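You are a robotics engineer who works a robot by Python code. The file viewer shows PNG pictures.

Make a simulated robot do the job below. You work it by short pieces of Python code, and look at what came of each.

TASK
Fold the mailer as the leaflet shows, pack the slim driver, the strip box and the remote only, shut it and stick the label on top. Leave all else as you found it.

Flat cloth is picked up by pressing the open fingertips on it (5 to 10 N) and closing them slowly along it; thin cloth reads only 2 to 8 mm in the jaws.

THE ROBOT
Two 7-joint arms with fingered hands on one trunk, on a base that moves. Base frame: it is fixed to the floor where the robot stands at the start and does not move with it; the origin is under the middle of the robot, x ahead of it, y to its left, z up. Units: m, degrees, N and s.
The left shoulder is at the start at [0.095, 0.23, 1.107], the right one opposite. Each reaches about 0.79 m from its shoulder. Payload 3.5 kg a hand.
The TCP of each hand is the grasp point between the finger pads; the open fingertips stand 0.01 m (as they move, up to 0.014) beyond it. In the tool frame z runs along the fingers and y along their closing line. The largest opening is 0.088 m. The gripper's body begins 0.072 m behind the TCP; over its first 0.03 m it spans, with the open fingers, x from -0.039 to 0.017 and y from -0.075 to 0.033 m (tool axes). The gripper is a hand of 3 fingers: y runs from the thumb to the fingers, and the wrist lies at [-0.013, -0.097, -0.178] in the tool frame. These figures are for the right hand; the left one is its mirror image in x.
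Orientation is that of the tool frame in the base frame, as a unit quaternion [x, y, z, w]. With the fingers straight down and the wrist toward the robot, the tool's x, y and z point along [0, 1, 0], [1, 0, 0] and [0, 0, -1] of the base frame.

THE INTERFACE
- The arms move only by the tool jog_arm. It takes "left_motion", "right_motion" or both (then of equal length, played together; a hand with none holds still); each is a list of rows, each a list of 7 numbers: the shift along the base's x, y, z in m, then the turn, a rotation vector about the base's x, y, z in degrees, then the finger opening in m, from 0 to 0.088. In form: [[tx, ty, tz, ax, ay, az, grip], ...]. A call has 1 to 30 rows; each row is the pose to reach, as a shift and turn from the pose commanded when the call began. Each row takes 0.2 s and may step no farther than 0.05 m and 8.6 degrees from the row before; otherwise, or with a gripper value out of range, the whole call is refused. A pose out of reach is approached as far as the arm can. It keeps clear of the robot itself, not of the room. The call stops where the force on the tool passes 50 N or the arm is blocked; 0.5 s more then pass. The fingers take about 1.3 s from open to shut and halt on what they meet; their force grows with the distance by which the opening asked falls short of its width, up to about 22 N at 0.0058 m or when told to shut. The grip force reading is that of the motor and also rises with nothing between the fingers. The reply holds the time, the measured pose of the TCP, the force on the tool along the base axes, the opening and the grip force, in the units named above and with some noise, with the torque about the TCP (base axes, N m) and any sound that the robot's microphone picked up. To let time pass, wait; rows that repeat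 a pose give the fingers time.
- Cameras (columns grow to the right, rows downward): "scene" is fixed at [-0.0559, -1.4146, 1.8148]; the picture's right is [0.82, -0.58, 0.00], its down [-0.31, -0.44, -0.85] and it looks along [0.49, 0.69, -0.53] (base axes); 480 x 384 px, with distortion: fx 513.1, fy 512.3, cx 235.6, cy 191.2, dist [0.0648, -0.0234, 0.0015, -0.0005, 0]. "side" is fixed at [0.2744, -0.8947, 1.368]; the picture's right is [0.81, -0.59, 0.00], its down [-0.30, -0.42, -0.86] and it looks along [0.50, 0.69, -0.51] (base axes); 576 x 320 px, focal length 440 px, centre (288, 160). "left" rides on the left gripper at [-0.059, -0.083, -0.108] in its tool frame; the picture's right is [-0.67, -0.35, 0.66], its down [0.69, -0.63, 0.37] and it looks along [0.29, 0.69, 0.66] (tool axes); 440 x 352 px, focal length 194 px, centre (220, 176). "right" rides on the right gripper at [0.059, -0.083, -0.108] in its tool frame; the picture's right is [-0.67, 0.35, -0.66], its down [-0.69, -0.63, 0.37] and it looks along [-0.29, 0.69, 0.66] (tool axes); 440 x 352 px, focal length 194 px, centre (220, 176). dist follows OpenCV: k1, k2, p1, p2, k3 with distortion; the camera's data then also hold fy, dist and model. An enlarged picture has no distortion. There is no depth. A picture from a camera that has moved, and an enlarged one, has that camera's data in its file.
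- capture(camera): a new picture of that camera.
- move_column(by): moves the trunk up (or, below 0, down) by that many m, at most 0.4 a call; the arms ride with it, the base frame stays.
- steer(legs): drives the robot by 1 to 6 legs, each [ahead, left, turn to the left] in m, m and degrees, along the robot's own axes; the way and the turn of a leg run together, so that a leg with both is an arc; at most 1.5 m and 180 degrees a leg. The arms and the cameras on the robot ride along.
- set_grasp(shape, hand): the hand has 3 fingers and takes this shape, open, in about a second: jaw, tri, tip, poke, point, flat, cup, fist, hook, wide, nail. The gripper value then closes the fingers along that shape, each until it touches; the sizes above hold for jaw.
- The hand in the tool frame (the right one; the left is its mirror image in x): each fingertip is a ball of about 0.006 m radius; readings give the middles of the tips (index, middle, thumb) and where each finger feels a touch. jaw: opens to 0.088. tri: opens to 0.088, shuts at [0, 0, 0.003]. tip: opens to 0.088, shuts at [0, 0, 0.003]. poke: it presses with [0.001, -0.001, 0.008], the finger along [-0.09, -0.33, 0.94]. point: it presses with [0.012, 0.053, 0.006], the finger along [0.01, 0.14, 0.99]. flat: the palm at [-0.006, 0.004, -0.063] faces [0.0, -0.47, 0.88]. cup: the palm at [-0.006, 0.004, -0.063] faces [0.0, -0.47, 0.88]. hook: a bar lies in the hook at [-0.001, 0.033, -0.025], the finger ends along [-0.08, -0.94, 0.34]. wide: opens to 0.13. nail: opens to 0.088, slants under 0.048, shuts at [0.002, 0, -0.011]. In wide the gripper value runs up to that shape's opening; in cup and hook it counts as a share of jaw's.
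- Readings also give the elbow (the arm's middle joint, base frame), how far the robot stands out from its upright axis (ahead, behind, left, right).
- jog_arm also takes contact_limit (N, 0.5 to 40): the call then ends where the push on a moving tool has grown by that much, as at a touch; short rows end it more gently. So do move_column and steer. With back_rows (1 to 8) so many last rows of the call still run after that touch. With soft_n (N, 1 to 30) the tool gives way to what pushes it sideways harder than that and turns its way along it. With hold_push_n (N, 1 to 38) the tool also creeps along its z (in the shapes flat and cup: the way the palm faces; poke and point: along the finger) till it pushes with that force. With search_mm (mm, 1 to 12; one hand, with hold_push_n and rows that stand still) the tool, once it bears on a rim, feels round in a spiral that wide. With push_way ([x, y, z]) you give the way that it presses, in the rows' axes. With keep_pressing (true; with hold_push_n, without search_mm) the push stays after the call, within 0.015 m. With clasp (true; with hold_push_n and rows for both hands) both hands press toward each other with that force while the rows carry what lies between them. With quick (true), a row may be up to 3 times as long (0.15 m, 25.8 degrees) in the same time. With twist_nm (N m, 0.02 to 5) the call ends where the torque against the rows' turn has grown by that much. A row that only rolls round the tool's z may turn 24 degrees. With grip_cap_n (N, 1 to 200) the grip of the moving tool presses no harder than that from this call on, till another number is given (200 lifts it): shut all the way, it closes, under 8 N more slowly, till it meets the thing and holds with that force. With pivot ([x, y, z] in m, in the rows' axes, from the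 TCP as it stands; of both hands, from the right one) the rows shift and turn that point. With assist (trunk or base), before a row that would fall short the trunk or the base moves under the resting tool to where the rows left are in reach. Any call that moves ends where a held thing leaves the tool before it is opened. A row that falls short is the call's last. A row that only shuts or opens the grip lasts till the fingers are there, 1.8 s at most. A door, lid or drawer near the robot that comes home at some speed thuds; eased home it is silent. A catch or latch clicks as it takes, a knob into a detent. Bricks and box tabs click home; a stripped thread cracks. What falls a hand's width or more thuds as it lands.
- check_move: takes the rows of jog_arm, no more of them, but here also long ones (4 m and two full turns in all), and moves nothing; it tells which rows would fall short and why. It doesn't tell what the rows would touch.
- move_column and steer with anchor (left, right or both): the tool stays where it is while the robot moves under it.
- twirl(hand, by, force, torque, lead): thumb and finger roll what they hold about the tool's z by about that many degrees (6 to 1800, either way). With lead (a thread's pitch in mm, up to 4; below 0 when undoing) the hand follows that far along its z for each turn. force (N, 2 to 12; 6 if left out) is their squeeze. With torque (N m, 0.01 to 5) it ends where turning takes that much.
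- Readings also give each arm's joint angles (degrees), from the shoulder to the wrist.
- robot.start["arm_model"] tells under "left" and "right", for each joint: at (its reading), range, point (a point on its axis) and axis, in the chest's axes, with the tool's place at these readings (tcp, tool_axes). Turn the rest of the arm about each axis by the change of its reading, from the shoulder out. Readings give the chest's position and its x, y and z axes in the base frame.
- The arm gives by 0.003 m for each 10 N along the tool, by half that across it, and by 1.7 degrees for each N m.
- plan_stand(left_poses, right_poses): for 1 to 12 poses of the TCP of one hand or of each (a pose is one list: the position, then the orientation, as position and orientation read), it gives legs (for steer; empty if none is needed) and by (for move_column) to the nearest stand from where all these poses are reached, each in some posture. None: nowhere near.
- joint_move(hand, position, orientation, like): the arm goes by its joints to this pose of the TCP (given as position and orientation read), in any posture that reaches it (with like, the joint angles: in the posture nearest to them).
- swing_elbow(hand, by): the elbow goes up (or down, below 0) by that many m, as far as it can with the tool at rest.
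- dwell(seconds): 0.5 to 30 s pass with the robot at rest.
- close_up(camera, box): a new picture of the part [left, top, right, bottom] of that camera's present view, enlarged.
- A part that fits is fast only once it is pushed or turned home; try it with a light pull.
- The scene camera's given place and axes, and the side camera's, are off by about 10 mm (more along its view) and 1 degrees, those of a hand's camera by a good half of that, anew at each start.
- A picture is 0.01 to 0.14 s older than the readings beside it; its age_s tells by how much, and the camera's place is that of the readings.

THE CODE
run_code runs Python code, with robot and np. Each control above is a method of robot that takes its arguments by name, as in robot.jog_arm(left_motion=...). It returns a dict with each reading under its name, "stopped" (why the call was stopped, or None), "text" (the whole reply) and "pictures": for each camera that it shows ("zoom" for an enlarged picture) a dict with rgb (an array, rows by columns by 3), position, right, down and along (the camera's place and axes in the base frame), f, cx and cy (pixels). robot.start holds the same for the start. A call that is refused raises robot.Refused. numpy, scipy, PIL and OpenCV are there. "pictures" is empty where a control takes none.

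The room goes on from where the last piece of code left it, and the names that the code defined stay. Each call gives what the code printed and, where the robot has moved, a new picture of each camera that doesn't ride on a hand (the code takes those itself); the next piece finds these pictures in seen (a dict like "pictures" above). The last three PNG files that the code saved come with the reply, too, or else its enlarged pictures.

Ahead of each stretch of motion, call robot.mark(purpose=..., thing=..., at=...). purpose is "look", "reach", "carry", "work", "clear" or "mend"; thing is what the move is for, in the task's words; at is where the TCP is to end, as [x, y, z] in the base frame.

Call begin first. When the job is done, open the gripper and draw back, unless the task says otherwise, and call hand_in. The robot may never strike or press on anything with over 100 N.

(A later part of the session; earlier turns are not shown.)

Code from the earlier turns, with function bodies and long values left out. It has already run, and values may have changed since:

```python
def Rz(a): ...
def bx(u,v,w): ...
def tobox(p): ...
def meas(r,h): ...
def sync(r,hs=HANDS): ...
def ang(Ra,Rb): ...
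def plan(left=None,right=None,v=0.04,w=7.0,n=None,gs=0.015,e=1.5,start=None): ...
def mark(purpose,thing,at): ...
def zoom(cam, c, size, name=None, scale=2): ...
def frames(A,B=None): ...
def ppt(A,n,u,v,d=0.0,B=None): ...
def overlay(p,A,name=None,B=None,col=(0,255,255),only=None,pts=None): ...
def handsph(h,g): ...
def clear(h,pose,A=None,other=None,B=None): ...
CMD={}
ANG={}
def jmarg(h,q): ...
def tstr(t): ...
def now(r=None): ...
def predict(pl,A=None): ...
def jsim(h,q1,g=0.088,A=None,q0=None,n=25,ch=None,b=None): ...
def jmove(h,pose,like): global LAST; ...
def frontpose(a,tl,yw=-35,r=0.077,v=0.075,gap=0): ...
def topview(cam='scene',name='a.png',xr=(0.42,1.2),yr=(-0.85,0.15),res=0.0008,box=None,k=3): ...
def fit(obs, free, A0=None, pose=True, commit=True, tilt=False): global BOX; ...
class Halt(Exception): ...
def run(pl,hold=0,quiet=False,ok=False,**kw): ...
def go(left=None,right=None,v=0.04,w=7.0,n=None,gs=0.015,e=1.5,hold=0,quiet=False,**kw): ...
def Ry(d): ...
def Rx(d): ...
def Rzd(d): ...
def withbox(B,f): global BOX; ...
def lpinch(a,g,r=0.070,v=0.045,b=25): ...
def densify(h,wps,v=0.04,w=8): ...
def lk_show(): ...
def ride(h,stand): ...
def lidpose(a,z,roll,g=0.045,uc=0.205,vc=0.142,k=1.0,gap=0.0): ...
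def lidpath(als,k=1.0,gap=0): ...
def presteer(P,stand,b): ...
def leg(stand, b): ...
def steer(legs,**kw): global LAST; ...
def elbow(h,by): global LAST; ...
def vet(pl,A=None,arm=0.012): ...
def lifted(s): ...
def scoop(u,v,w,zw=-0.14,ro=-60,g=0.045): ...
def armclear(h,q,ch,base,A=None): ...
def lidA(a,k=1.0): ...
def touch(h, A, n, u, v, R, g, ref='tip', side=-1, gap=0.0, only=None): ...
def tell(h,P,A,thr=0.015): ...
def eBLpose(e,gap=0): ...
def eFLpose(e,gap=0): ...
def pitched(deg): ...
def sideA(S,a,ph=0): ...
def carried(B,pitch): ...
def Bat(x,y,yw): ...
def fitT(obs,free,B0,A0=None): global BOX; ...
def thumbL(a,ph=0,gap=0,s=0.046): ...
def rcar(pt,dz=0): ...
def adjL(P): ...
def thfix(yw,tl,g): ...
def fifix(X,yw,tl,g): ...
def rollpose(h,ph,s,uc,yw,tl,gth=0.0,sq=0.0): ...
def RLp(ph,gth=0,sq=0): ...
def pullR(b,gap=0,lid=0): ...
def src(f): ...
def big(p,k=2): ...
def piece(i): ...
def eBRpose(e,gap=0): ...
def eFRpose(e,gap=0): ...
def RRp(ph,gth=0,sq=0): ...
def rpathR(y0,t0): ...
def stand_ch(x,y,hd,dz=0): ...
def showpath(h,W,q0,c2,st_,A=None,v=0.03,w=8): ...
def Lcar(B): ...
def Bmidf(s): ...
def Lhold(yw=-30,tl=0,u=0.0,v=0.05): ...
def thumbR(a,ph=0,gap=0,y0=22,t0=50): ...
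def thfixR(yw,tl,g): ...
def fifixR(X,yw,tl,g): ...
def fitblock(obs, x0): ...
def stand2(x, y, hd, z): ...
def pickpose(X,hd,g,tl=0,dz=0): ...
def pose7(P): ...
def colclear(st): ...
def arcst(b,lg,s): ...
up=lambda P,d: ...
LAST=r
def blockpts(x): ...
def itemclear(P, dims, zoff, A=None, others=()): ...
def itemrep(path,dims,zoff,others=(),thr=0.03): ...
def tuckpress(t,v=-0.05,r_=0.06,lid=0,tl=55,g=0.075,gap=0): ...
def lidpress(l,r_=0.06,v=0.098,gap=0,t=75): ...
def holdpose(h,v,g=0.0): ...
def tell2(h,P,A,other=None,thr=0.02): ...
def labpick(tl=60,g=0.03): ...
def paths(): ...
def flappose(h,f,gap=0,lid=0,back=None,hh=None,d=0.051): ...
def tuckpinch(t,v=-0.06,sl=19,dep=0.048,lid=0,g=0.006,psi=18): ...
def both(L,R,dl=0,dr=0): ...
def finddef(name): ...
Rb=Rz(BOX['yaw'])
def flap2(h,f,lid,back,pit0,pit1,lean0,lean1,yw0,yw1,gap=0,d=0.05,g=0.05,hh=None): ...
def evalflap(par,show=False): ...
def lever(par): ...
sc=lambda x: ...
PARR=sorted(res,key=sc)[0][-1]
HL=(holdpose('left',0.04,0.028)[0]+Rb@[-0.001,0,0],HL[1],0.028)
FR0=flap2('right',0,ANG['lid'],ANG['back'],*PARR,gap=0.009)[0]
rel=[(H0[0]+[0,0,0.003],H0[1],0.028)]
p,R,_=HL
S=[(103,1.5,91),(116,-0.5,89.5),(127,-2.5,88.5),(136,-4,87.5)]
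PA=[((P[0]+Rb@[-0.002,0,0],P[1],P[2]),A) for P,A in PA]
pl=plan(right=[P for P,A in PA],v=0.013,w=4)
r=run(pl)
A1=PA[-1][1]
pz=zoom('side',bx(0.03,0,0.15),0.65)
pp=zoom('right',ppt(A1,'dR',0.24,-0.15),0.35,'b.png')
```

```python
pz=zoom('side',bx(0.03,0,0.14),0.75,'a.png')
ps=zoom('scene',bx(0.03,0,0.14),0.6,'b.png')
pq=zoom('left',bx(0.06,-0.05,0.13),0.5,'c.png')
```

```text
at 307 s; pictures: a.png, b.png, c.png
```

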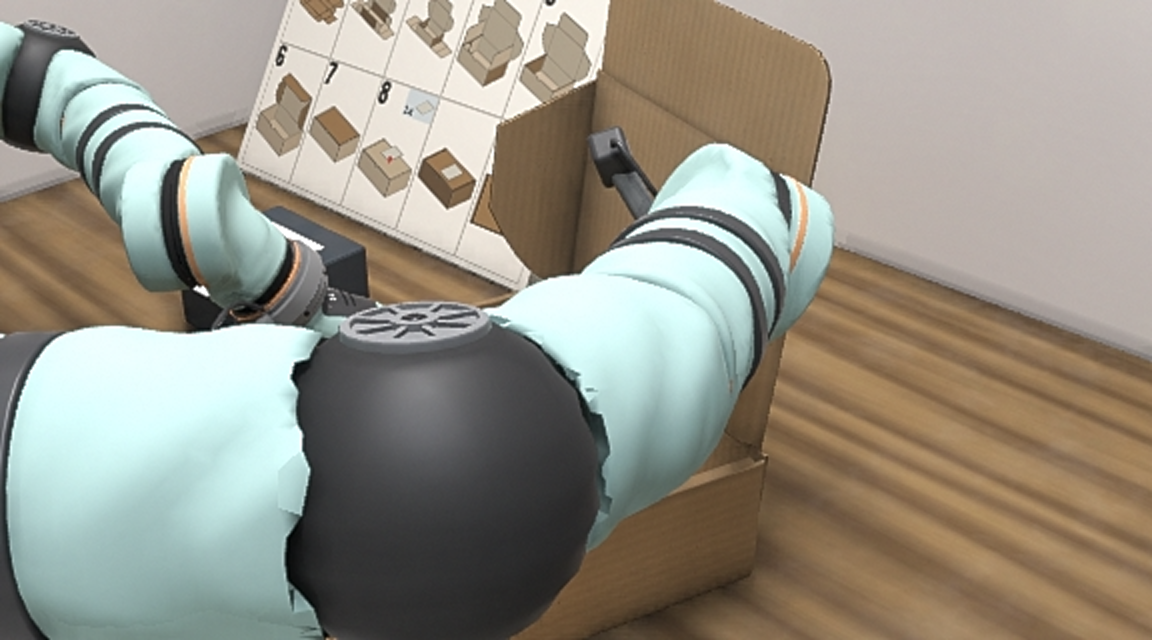

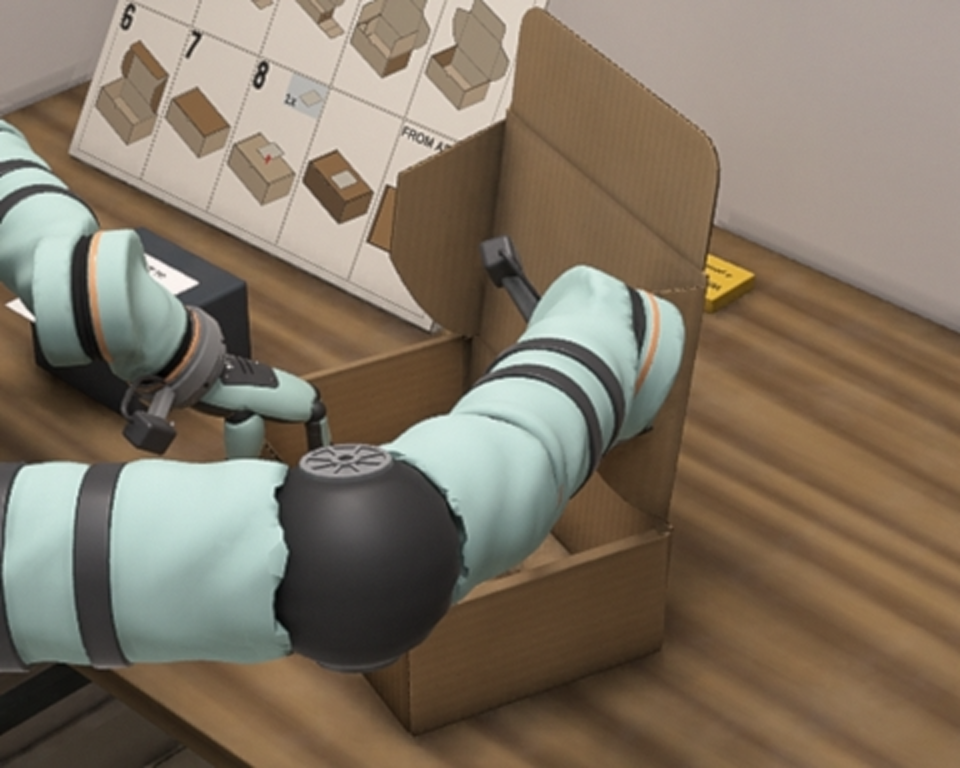

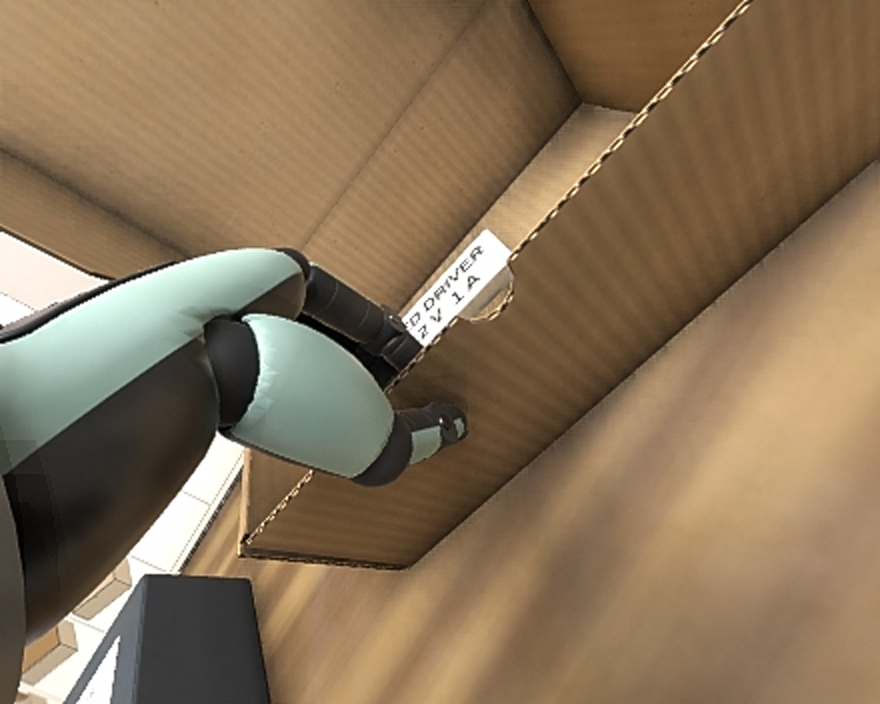

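```python
obs=[(pp,'dR',0.311,-0.202,0,(324,193)),(pp,'dR',0.25,-0.202,0,(341,362)),(pp,'dR',0.339,-0.1225,0,(612,24)),
(pz,'lid',0.346,0.1225,0,(601,70)),(pz,'dL',0.311,0.202,0,(498,124)),(pz,'oR',0.0885,-0.2225,0,(764,461)),(pz,'oR',0.0885,-0.134,-0.0015,(752,573)),
(ps,'lid',0.346,0.1225,0,(509,108)),(ps,'dL',0.311,0.202,0,(399,174)),(ps,'lid',0.346,-0.1225,0,(705,276)),(ps,'oR',0.0885,-0.2225,0,(668,534)),(ps,'oR',0.0885,-0.134,-0.0015,(662,649)),(ps,'oR',-0.0885,-0.134,-0.0015,(414,734)),
(pq,'oL',-0.0885,0.2225,0,(240,555)),(pq,'oL',-0.0885,0.134,0,(408,569))]
A_,B_=fit(obs,['back','lid','dR','dL'],A0=dict(ANG,dR=130,lid=-4,back=87),commit=False)
pR,RR=meas(LAST,'right'); Rp_,tp_=frames(A_,B_)['dR']
print(((pR+RR@np.array(LAST['right_touch'][0]))-tp_)@Rp_)
overlay(ps,A_,'a.png',B_); overlay(pp,A_,'b.png',B_,only=['lid','dR','oR','sR','iR','back','iL'])
```

```text
O [ 0.7087 -0.2563  0.78  ] yaw -7.3 {'back': np.float64(85.3), 'lid': np.float64(-3.1), 'dR': np.float64(126.6), 'dL': np.float64(93.5)} tilt  res mm [0.7 0.2 0.9 0.8 0.7 1.2 1.  0.5 0.7 2.  0.9 1.2 1.9 1.3 0.4]
[ 0.2401 -0.182  -0.0007]
at 307 s; pictures: a.png, b.png
```

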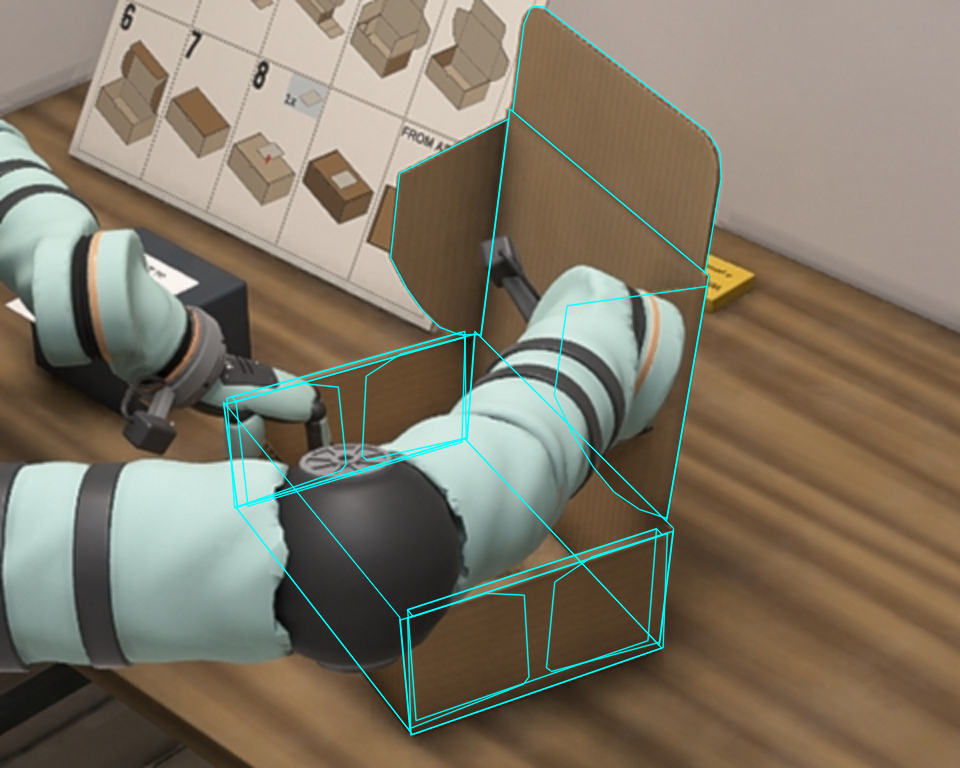

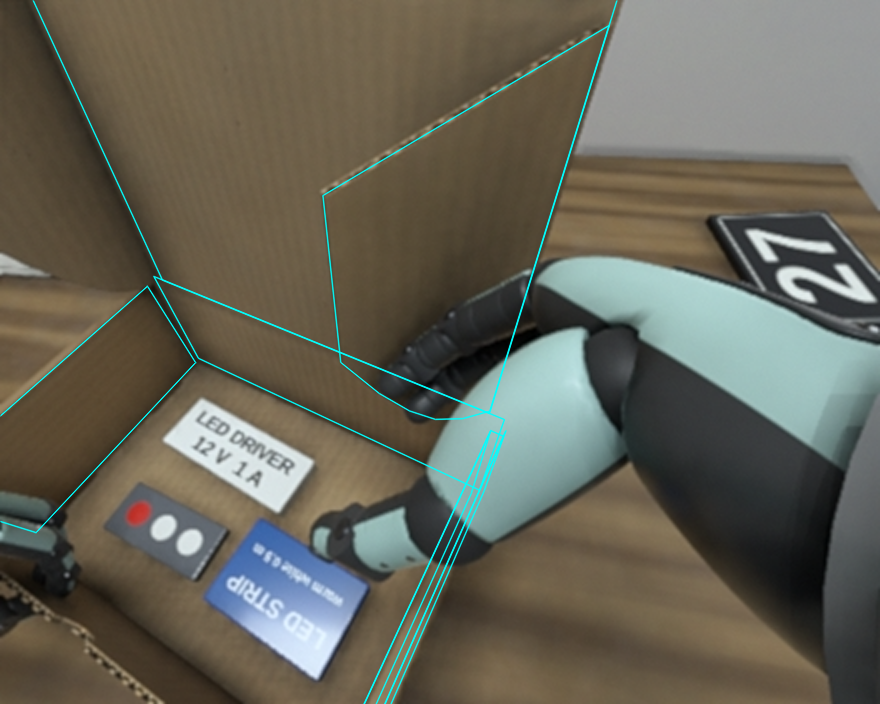

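```python
BOX=B_; Rb=Rz(BOX['yaw']); ANG.update(back=85.3,lid=-3.1,dL=94.5,dR=126.6)
P2=(20,12,50,42,-4,11)
P,A=flap2('right',137,-3.5,85.3,*P2,d=0.053,hh=0.238); print(touch.last,tobox(P[0]),tobox(CMD['right'][0]),ang(P[1],CMD['right'][1]))
print({k:(round(d*1000),str(n)) for k,(d,n) in clear('right',P,A,CMD['left']).items() if d<0.03})
r=go(right=[P],n=3)
pp=zoom('right',ppt(A,'dR',0.24,-0.15),0.35,'b.png')
overlay(pp,A,'c.png',only=['lid','dR','oR','sR','iR','back'])
ps=zoom('scene',bx(0.03,0,0.14),0.6); overlay(ps,A,'a.png')
```

```text
('ix', array([ 0.243, -0.179]), np.float64(0.0101)) [ 0.0315 -0.0963  0.1674] [ 0.0213 -0.1022  0.1659] 4.518999129095886
{'lid': (14, 'mi'), 'dR': (0, 'ix')}
t=307.9 stopped=None
 L box=[-0.0887  0.0428  0.0646] err=[2.3 0.6 5.3] ang=0.5 F=[ 1.4  1.4 21.2] M=[0.01, -0.04, -0.01] w=0.0078 gf=19.6 q=[67, 43, -67, 119, 63, -109, 121]
 R box=[ 0.0282 -0.0976  0.167 ] err=[-3.4 -0.8 -0.4] ang=0.5 F=[-2.3 -1.5 -1. ] M=[-0.02, 0.02, -0.02] w=0.0486 gf=0.0 q=[91, 54, -82, 80, 127, -44, 49]
 | left_still pressing with: 22 | left_touch: [[-0.0048, 0.0027, 0.0005], [0.0091, 0.0016, 0.0026], [0.0001, -0.0008, 0.0]] | right_touch: [[0.0091, 0.0369, 0.0043], -, -] | right joints allow a turn about the tool's z of: [90.0, -70.0] | stops so far: 1
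at 308 s; pictures: scene, side, b.png, c.png, a.png
```

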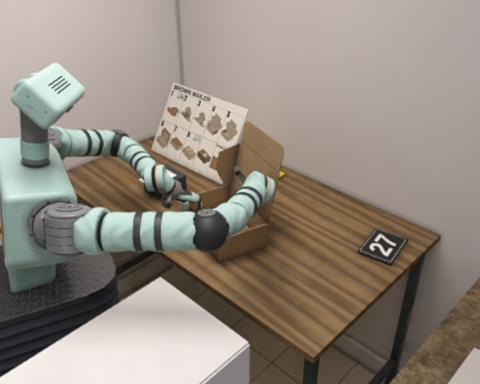

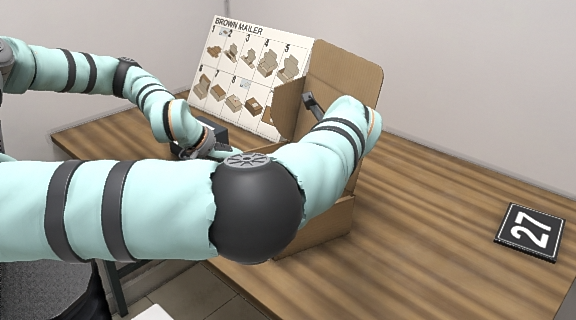

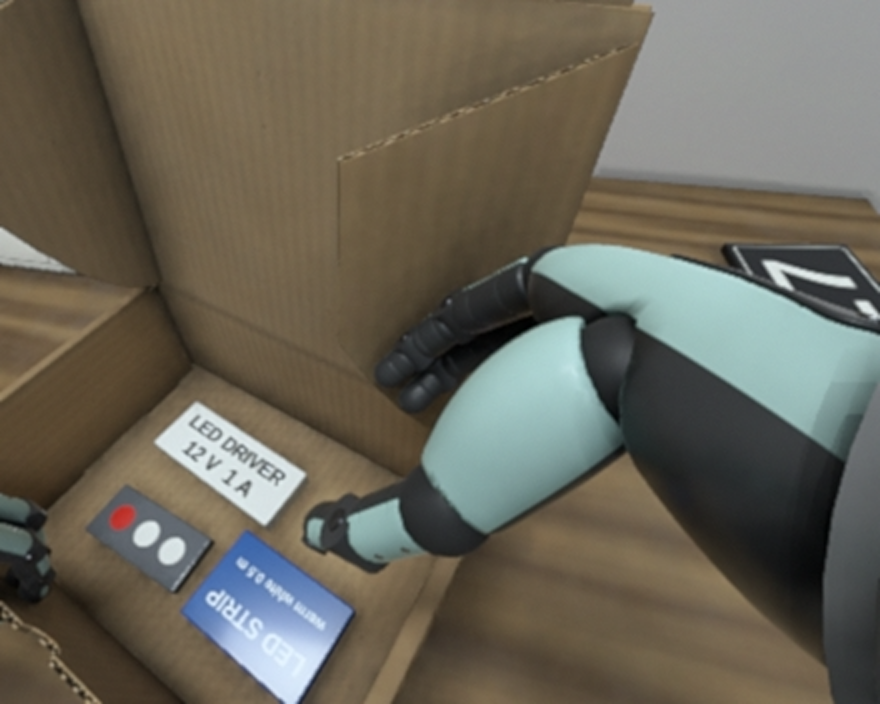

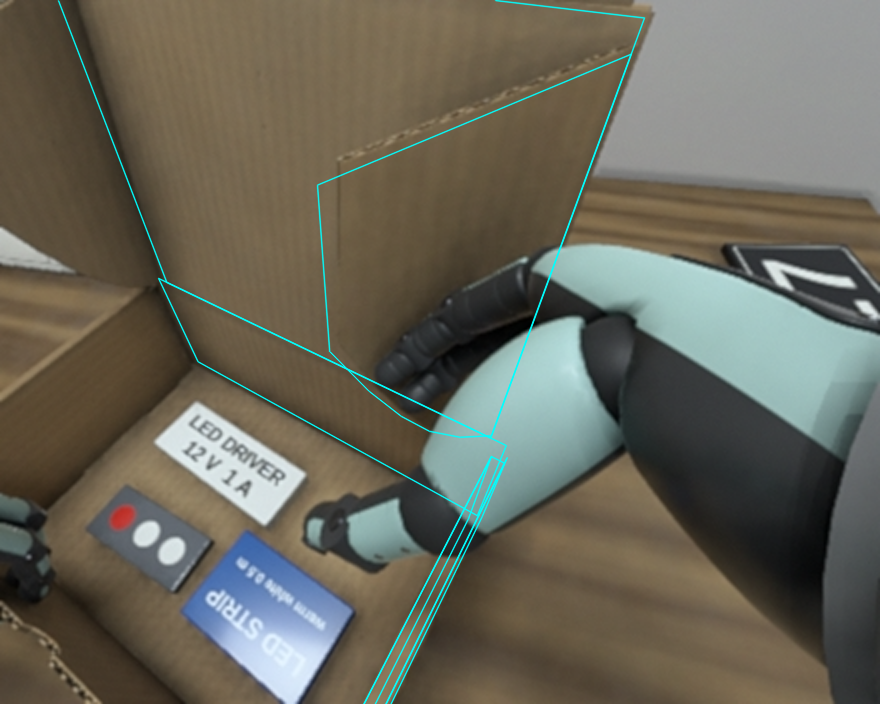

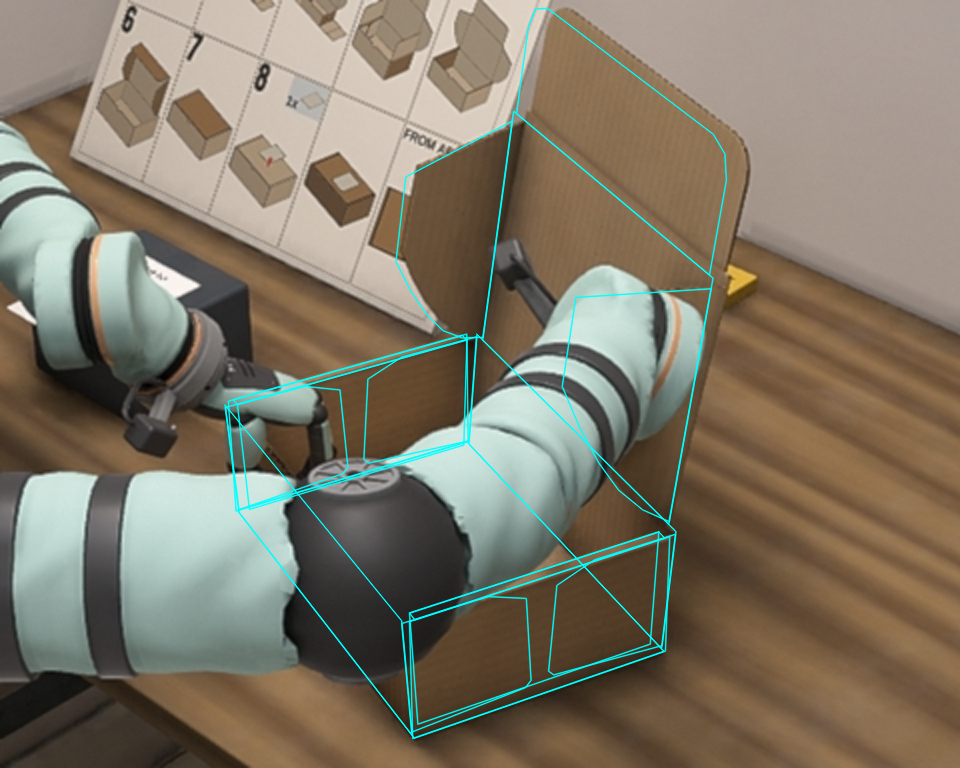

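```python
obs=[(pp,'dR',0.311,-0.202,0,(339,160)),(pp,'dR',0.339,-0.1225,0,(639,43)),(pp,'lid',0.346,-0.1225,0,(652,11)),(pp,'iL',0.085,0.2295,0,(152,287)),
(ps,'lid',0.346,0.1225,0,(527,108)),(ps,'dL',0.311,0.202,0,(417,167)),(ps,'lid',0.346,-0.1225,0,(727,274)),(ps,'oR',0.0885,-0.2225,0,(671,537)),(ps,'oR',0.0885,-0.134,-0.0015,(665,652)),(ps,'oR',-0.0885,-0.134,-0.0015,(416,737))]
A_,B_=fit(obs,['back','lid','dR','dL'],A0=dict(ANG,dR=130,lid=-6,back=85),commit=False)
pR,RR=meas(LAST,'right'); Rp_,tp_=frames(A_,B_)['dR']
print(((pR+RR@np.array(LAST['right_touch'][0]))-tp_)@Rp_)
overlay(pp,A_,'b.png',B_,only=['lid','dR','oR','sR','iR','back','iL'])
```

```text
O [ 0.7097 -0.2562  0.78  ] yaw -7.3 {'back': np.float64(82.9), 'lid': np.float64(-3.3), 'dR': np.float64(138.6), 'dL': np.float64(93.2)} tilt  res mm [0.7 0.7 0.2 0.4 0.9 0.7 1.  1.  1.6 1.3]
[ 0.2406 -0.185  -0.0086]
at 308 s; pictures: b.png
```

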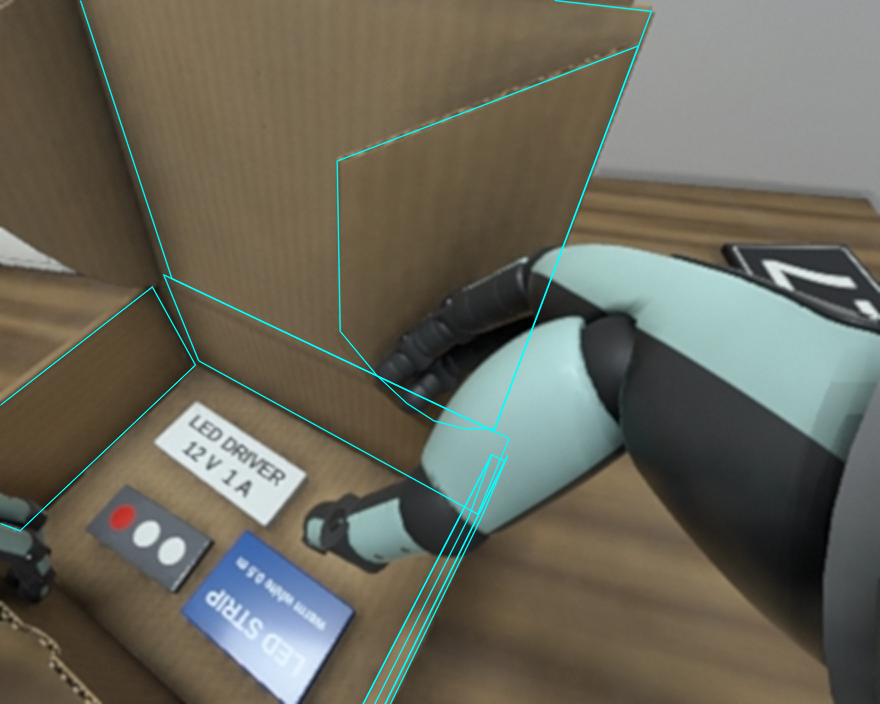

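```python
BOX=B_; Rb=Rz(BOX['yaw'])
P0=tuple(CMD['right']); P1=(P0[0]+Rb@[0.001,0.003,0],P0[1],P0[2])
Wb=[flap2('right',f,-4,85,*PARR,gap=gp,d=0.053)[0] for f,gp in ((118,0),(100,0.002),(86,0.005))]
p2=plan(right=Wb,v=0.02,w=5,start={'right':list(P1)})['right']
pl={'right':[P1,P1]+p2}
vet(pl,None)
r=run(pl)
A1=dict(ANG,dR=95,back=85,lid=-3.3)
pp=zoom('right',ppt(A1,'dR',0.24,-0.15),0.4,'b.png')
overlay(pp,A1,'c.png',only=['lid','dR','oR','sR','iR','back'])
ps=zoom('scene',bx(0.03,0,0.14),0.6,'a.png')
```

```text
right 6 rows: dR -9mm(ix,row0)
right err 0.000 jm 36 jump 3  q0 [91, 52, -82, 77, 128, -45, 47] qN [90, 60, -84, 82, 128, -44, 52]
every row is in reach
t=310.4 stopped=None
 L box=[-0.0898  0.0425  0.0644] err=[2.3 0.6 5.1] ang=0.5 F=[-0.1  0.3 21.8] M=[0.05, -0.02, -0.03] w=0.0078 gf=20.3 q=[67, 43, -67, 119, 63, -109, 121]
 R box=[ 0.0275 -0.1459  0.1681] err=[ 3.1 -0.2  0.4] ang=0.2 F=[0.5 0.  0.4] M=[0.02, 0.02, 0.01] w=0.0492 gf=0.2 q=[90, 60, -83, 83, 127, -44, 54]
 | left_still pressing with: 22 | left_touch: [[-0.0058, 0.0024, 0.0008], [0.0096, 0.0021, 0.0019], [-0.0007, 0.0003, 0.0008]] | right joints allow a turn about the tool's z of: [90.0, -80.0] | stops so far: 1
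at 310 s; pictures: scene, side, b.png, c.png, a.png
```

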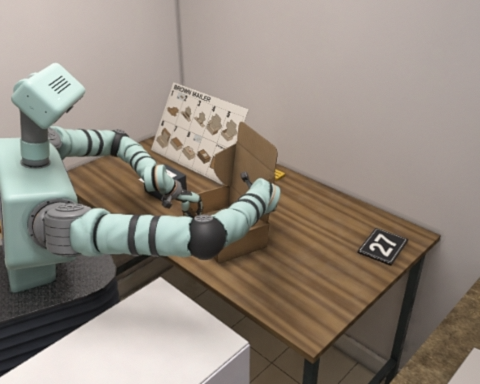

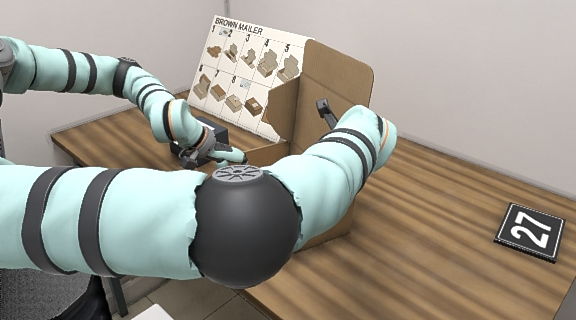

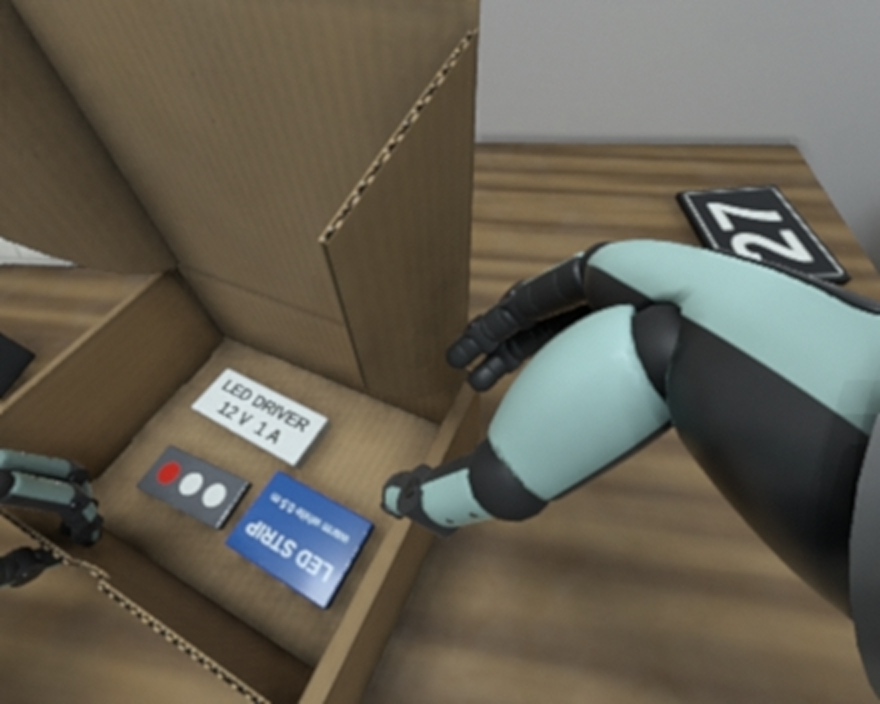

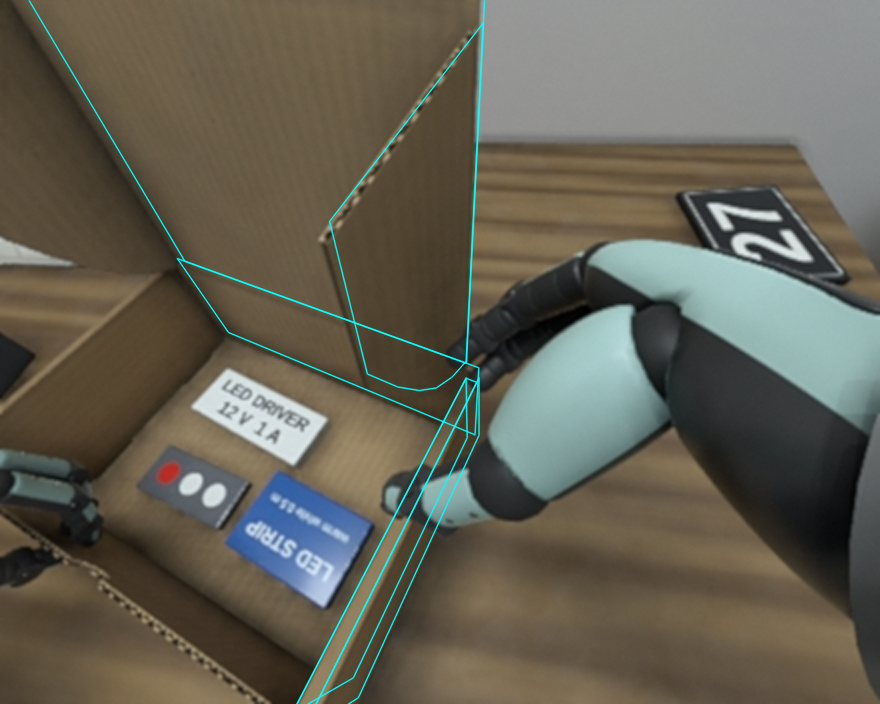

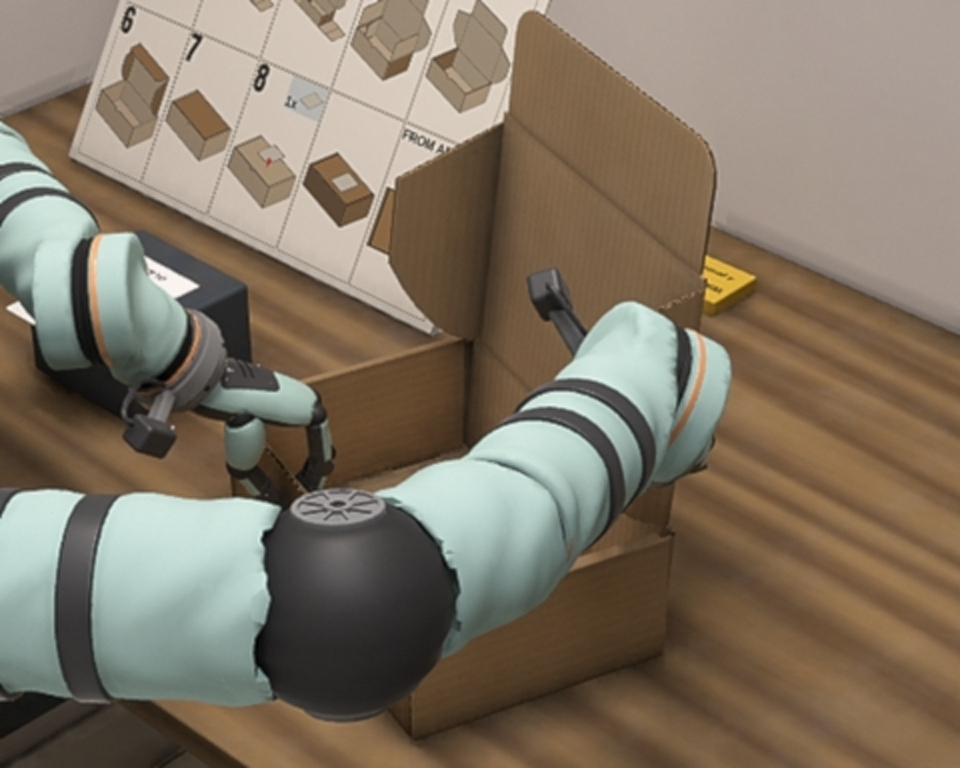

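```python
obs=[(pp,'dR',0.311,-0.202,0,(324,240)),(pp,'dR',0.339,-0.1225,0,(474,32)),(pp,'dR',0.25,-0.202,0,(364,388)),(pp,'iL',0.085,0.2295,0,(173,271)),(pp,'iR',-0.085,-0.2295,0,(302,702)),
(ps,'lid',0.346,0.1225,0,(507,112)),(ps,'dL',0.311,0.202,0,(397,180)),(ps,'lid',0.346,-0.1225,0,(703,280)),(ps,'oR',0.0885,-0.2225,0,(671,537)),(ps,'oR',0.0885,-0.134,-0.0015,(665,652)),(ps,'oR',-0.0885,-0.134,-0.0015,(416,737))]
A_,B_=fit(obs[:4]+obs[5:],['back','lid','dR','dL'],A0=dict(ANG,dR=95,lid=-3,back=86),commit=False)
overlay(pp,A_,'b.png',B_,only=['lid','dR','oR','sR','iR','back','iL'])
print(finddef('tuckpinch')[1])
i=finddef('tuckpinch')[0]; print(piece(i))
```

```text
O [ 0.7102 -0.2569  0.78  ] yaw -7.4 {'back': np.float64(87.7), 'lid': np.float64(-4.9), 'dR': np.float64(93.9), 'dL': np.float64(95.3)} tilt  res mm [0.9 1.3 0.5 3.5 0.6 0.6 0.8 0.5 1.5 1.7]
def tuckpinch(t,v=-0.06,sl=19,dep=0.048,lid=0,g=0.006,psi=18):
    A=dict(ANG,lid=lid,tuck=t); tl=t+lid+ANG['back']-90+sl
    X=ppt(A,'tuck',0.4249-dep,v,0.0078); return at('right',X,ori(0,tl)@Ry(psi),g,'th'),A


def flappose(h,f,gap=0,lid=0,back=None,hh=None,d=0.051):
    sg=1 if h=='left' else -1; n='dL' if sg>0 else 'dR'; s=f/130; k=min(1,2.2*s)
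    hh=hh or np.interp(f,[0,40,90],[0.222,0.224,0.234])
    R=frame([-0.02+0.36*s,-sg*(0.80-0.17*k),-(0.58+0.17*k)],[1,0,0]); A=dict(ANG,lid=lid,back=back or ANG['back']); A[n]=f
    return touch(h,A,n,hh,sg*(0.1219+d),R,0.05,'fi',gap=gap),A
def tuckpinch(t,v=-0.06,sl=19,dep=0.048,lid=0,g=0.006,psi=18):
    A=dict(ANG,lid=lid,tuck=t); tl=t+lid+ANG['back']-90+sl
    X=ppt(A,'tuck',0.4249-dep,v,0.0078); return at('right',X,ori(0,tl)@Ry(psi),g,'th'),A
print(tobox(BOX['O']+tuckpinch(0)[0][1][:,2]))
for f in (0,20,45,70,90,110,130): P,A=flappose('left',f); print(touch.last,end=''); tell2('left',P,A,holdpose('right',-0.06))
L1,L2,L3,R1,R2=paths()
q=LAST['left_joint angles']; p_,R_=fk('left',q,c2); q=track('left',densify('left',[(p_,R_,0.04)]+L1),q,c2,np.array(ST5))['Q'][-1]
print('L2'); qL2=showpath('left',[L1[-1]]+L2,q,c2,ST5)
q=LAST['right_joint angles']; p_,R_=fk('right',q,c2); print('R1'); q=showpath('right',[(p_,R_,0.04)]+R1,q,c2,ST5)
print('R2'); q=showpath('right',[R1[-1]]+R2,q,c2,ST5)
at 310 s; pictures: b.png
```

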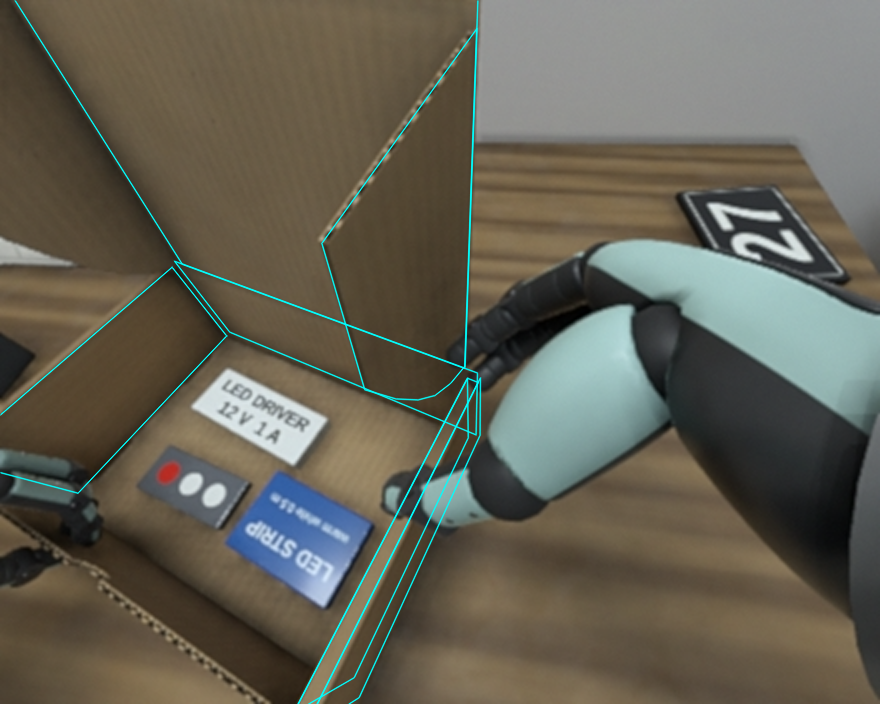

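```python
BOX=B_; Rb=Rz(BOX['yaw']); ANG.update(A_); ANG['front']=86.0
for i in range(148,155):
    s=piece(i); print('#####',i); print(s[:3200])
```

```text
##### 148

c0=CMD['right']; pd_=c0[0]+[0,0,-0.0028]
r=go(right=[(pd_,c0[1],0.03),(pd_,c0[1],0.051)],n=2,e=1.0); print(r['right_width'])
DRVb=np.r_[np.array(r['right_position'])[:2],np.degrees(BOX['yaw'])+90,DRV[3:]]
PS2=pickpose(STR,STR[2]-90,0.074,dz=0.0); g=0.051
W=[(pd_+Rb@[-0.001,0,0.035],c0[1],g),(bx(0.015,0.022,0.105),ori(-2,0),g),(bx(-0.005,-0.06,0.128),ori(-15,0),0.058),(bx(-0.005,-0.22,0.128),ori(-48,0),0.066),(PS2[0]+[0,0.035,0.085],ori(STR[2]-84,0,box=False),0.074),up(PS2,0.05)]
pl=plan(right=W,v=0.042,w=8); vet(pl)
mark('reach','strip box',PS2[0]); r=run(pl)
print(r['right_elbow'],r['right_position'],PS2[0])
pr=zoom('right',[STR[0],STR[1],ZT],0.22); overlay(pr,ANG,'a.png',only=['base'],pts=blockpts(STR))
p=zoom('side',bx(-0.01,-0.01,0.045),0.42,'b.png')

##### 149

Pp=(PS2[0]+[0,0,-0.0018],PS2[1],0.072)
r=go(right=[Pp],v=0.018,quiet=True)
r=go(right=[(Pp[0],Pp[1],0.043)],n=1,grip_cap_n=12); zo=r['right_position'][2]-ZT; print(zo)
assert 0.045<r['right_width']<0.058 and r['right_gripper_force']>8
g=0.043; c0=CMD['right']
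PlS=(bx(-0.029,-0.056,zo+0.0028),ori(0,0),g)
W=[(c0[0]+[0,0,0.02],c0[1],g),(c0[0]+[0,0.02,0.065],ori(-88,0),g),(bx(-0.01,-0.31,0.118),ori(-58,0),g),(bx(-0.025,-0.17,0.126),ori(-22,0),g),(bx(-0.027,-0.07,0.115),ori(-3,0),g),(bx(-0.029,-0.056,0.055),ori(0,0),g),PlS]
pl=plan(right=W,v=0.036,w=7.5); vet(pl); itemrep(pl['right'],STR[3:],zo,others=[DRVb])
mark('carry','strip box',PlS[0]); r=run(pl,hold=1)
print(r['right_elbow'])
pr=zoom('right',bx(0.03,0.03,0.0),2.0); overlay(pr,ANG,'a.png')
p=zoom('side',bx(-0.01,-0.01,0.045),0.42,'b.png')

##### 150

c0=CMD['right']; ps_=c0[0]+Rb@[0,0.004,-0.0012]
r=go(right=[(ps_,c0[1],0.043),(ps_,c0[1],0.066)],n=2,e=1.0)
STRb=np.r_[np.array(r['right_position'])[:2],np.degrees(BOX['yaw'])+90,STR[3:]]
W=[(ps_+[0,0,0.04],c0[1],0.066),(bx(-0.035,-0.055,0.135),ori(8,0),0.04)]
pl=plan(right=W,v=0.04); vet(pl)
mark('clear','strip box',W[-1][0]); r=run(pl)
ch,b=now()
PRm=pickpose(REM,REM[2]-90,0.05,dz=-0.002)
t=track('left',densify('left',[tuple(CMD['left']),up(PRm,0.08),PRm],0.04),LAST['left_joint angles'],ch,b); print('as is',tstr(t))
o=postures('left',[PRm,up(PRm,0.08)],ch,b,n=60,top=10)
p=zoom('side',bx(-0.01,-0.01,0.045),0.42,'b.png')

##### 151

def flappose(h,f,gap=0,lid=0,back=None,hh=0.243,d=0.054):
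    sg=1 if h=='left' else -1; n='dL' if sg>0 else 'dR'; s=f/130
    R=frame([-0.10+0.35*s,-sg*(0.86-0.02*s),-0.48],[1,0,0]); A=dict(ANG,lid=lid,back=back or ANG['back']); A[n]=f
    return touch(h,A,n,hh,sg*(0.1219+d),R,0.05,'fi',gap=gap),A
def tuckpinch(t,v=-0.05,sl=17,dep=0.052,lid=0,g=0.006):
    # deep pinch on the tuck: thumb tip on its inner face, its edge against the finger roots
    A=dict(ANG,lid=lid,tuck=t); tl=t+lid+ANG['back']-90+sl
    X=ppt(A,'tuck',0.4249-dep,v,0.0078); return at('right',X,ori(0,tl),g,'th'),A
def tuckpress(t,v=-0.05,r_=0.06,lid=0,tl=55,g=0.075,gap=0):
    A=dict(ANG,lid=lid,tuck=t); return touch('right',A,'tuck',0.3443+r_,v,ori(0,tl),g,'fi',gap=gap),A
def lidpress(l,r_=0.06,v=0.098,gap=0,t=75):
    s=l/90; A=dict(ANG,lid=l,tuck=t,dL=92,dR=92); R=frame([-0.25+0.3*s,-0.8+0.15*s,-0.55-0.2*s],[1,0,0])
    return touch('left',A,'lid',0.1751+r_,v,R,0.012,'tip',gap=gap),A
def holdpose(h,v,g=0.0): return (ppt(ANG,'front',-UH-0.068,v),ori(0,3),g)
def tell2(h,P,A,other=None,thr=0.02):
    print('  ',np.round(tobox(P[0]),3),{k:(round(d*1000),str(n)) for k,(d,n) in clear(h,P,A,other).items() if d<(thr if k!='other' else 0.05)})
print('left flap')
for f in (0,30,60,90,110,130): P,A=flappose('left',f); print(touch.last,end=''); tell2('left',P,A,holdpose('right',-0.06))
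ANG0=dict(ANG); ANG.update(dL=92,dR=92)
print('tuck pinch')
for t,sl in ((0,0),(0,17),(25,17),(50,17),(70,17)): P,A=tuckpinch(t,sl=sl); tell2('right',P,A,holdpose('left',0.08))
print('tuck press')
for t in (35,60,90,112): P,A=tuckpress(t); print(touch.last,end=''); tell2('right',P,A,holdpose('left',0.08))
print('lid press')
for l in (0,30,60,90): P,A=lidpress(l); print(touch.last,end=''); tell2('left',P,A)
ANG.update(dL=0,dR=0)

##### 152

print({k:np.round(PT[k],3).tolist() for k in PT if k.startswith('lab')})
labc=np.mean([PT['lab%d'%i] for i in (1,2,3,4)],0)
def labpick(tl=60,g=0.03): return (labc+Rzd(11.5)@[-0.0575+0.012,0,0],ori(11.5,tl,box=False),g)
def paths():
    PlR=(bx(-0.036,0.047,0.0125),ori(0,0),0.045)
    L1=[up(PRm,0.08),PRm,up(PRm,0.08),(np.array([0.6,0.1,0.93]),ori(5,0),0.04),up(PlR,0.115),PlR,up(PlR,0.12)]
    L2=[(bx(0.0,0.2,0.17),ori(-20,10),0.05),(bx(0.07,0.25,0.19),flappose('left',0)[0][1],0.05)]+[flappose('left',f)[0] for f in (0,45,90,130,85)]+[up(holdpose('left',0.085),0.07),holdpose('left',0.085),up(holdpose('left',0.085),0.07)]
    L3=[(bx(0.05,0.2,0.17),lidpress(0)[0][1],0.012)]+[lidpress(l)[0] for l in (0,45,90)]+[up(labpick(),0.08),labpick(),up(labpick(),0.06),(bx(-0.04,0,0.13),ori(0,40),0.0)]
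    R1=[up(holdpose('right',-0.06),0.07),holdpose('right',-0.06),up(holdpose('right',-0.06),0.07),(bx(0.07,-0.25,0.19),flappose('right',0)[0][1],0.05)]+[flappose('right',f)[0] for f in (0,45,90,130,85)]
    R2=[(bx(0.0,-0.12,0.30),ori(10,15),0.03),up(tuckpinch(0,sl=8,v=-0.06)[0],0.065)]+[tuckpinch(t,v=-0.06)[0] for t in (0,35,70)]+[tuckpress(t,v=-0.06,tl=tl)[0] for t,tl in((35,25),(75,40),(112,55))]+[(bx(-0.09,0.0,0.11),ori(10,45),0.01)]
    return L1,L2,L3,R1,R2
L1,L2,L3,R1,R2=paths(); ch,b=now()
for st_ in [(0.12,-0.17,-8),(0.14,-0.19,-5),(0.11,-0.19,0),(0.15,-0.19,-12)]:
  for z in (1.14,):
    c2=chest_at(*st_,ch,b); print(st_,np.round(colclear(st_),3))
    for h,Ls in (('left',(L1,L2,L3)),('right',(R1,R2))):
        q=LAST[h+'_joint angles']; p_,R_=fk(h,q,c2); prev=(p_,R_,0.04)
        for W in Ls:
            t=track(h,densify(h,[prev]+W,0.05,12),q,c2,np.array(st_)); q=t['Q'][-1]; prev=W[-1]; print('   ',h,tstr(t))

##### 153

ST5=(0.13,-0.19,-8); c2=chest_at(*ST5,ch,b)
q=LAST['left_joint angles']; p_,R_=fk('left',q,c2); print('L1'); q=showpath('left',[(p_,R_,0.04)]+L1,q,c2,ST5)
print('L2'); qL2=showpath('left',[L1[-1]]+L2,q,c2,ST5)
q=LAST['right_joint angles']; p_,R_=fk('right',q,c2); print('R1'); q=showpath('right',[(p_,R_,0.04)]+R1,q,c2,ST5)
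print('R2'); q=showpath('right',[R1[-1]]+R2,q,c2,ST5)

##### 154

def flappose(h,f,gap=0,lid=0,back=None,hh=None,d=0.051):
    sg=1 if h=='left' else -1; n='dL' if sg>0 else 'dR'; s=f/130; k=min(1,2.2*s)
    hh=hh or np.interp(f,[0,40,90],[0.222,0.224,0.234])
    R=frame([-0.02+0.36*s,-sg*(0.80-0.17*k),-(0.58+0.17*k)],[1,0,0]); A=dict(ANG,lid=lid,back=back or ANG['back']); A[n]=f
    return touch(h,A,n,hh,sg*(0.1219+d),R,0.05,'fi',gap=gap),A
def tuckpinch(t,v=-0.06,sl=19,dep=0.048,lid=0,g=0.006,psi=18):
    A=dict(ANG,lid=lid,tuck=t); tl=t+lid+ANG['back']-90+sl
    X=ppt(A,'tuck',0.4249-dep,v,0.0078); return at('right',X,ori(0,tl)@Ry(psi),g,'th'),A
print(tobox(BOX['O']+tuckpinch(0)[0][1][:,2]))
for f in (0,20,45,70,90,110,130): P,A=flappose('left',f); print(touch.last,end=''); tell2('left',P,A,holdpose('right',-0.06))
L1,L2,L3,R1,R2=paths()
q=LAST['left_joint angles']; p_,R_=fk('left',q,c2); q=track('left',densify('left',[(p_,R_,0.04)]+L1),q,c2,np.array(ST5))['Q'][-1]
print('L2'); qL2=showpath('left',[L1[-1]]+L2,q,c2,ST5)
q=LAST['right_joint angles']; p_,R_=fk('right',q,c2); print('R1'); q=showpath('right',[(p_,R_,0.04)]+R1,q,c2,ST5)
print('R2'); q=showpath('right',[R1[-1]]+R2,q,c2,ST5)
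at 310 s; pictures: none, as the robot has not moved
```

```python
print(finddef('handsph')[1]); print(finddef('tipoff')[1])
from PIL import Image,ImageDraw
im=Image.new('RGB',(1500,620),'white'); d=ImageDraw.Draw(im)
for j,g in enumerate((0.004,0.04,0.088)):
    C,r_,nm=handsph('right',g)
    for c,rr,n in zip(C,r_,nm):
        x=300+j*470+c[1]*2400; y=560+c[2]*2400
        d.ellipse([x-rr*2400,y-rr*2400,x+rr*2400,y+rr*2400],outline={'th':'red','ix':'blue','mi':'green'}.get(str(n),'gray'))
    for k in range(0,10):
        d.line([300+j*470-5,560-k*24,300+j*470+5,560-k*24],fill='black')
im.save('a.png')
pq=zoom('scene',np.array(LAST['left_position'])+[0,0,0.04],0.22,'b.png')
```

```text
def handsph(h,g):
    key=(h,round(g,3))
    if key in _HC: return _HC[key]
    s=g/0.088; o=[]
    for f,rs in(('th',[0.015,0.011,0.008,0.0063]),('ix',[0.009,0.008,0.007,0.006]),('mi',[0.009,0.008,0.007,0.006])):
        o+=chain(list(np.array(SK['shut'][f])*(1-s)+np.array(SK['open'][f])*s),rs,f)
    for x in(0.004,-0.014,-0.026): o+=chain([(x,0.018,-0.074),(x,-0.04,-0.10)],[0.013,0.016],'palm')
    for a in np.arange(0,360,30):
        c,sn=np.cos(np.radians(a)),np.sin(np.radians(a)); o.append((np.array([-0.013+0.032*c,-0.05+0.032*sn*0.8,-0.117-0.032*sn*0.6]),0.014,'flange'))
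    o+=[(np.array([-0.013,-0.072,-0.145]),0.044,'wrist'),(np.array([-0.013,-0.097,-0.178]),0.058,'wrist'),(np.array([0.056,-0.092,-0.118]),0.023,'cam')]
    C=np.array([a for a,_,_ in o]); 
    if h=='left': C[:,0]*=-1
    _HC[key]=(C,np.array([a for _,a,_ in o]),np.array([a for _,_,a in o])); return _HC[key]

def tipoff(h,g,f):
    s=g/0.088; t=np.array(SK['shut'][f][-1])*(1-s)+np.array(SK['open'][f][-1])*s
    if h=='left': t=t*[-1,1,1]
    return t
at 310 s; pictures: a.png, b.png
```

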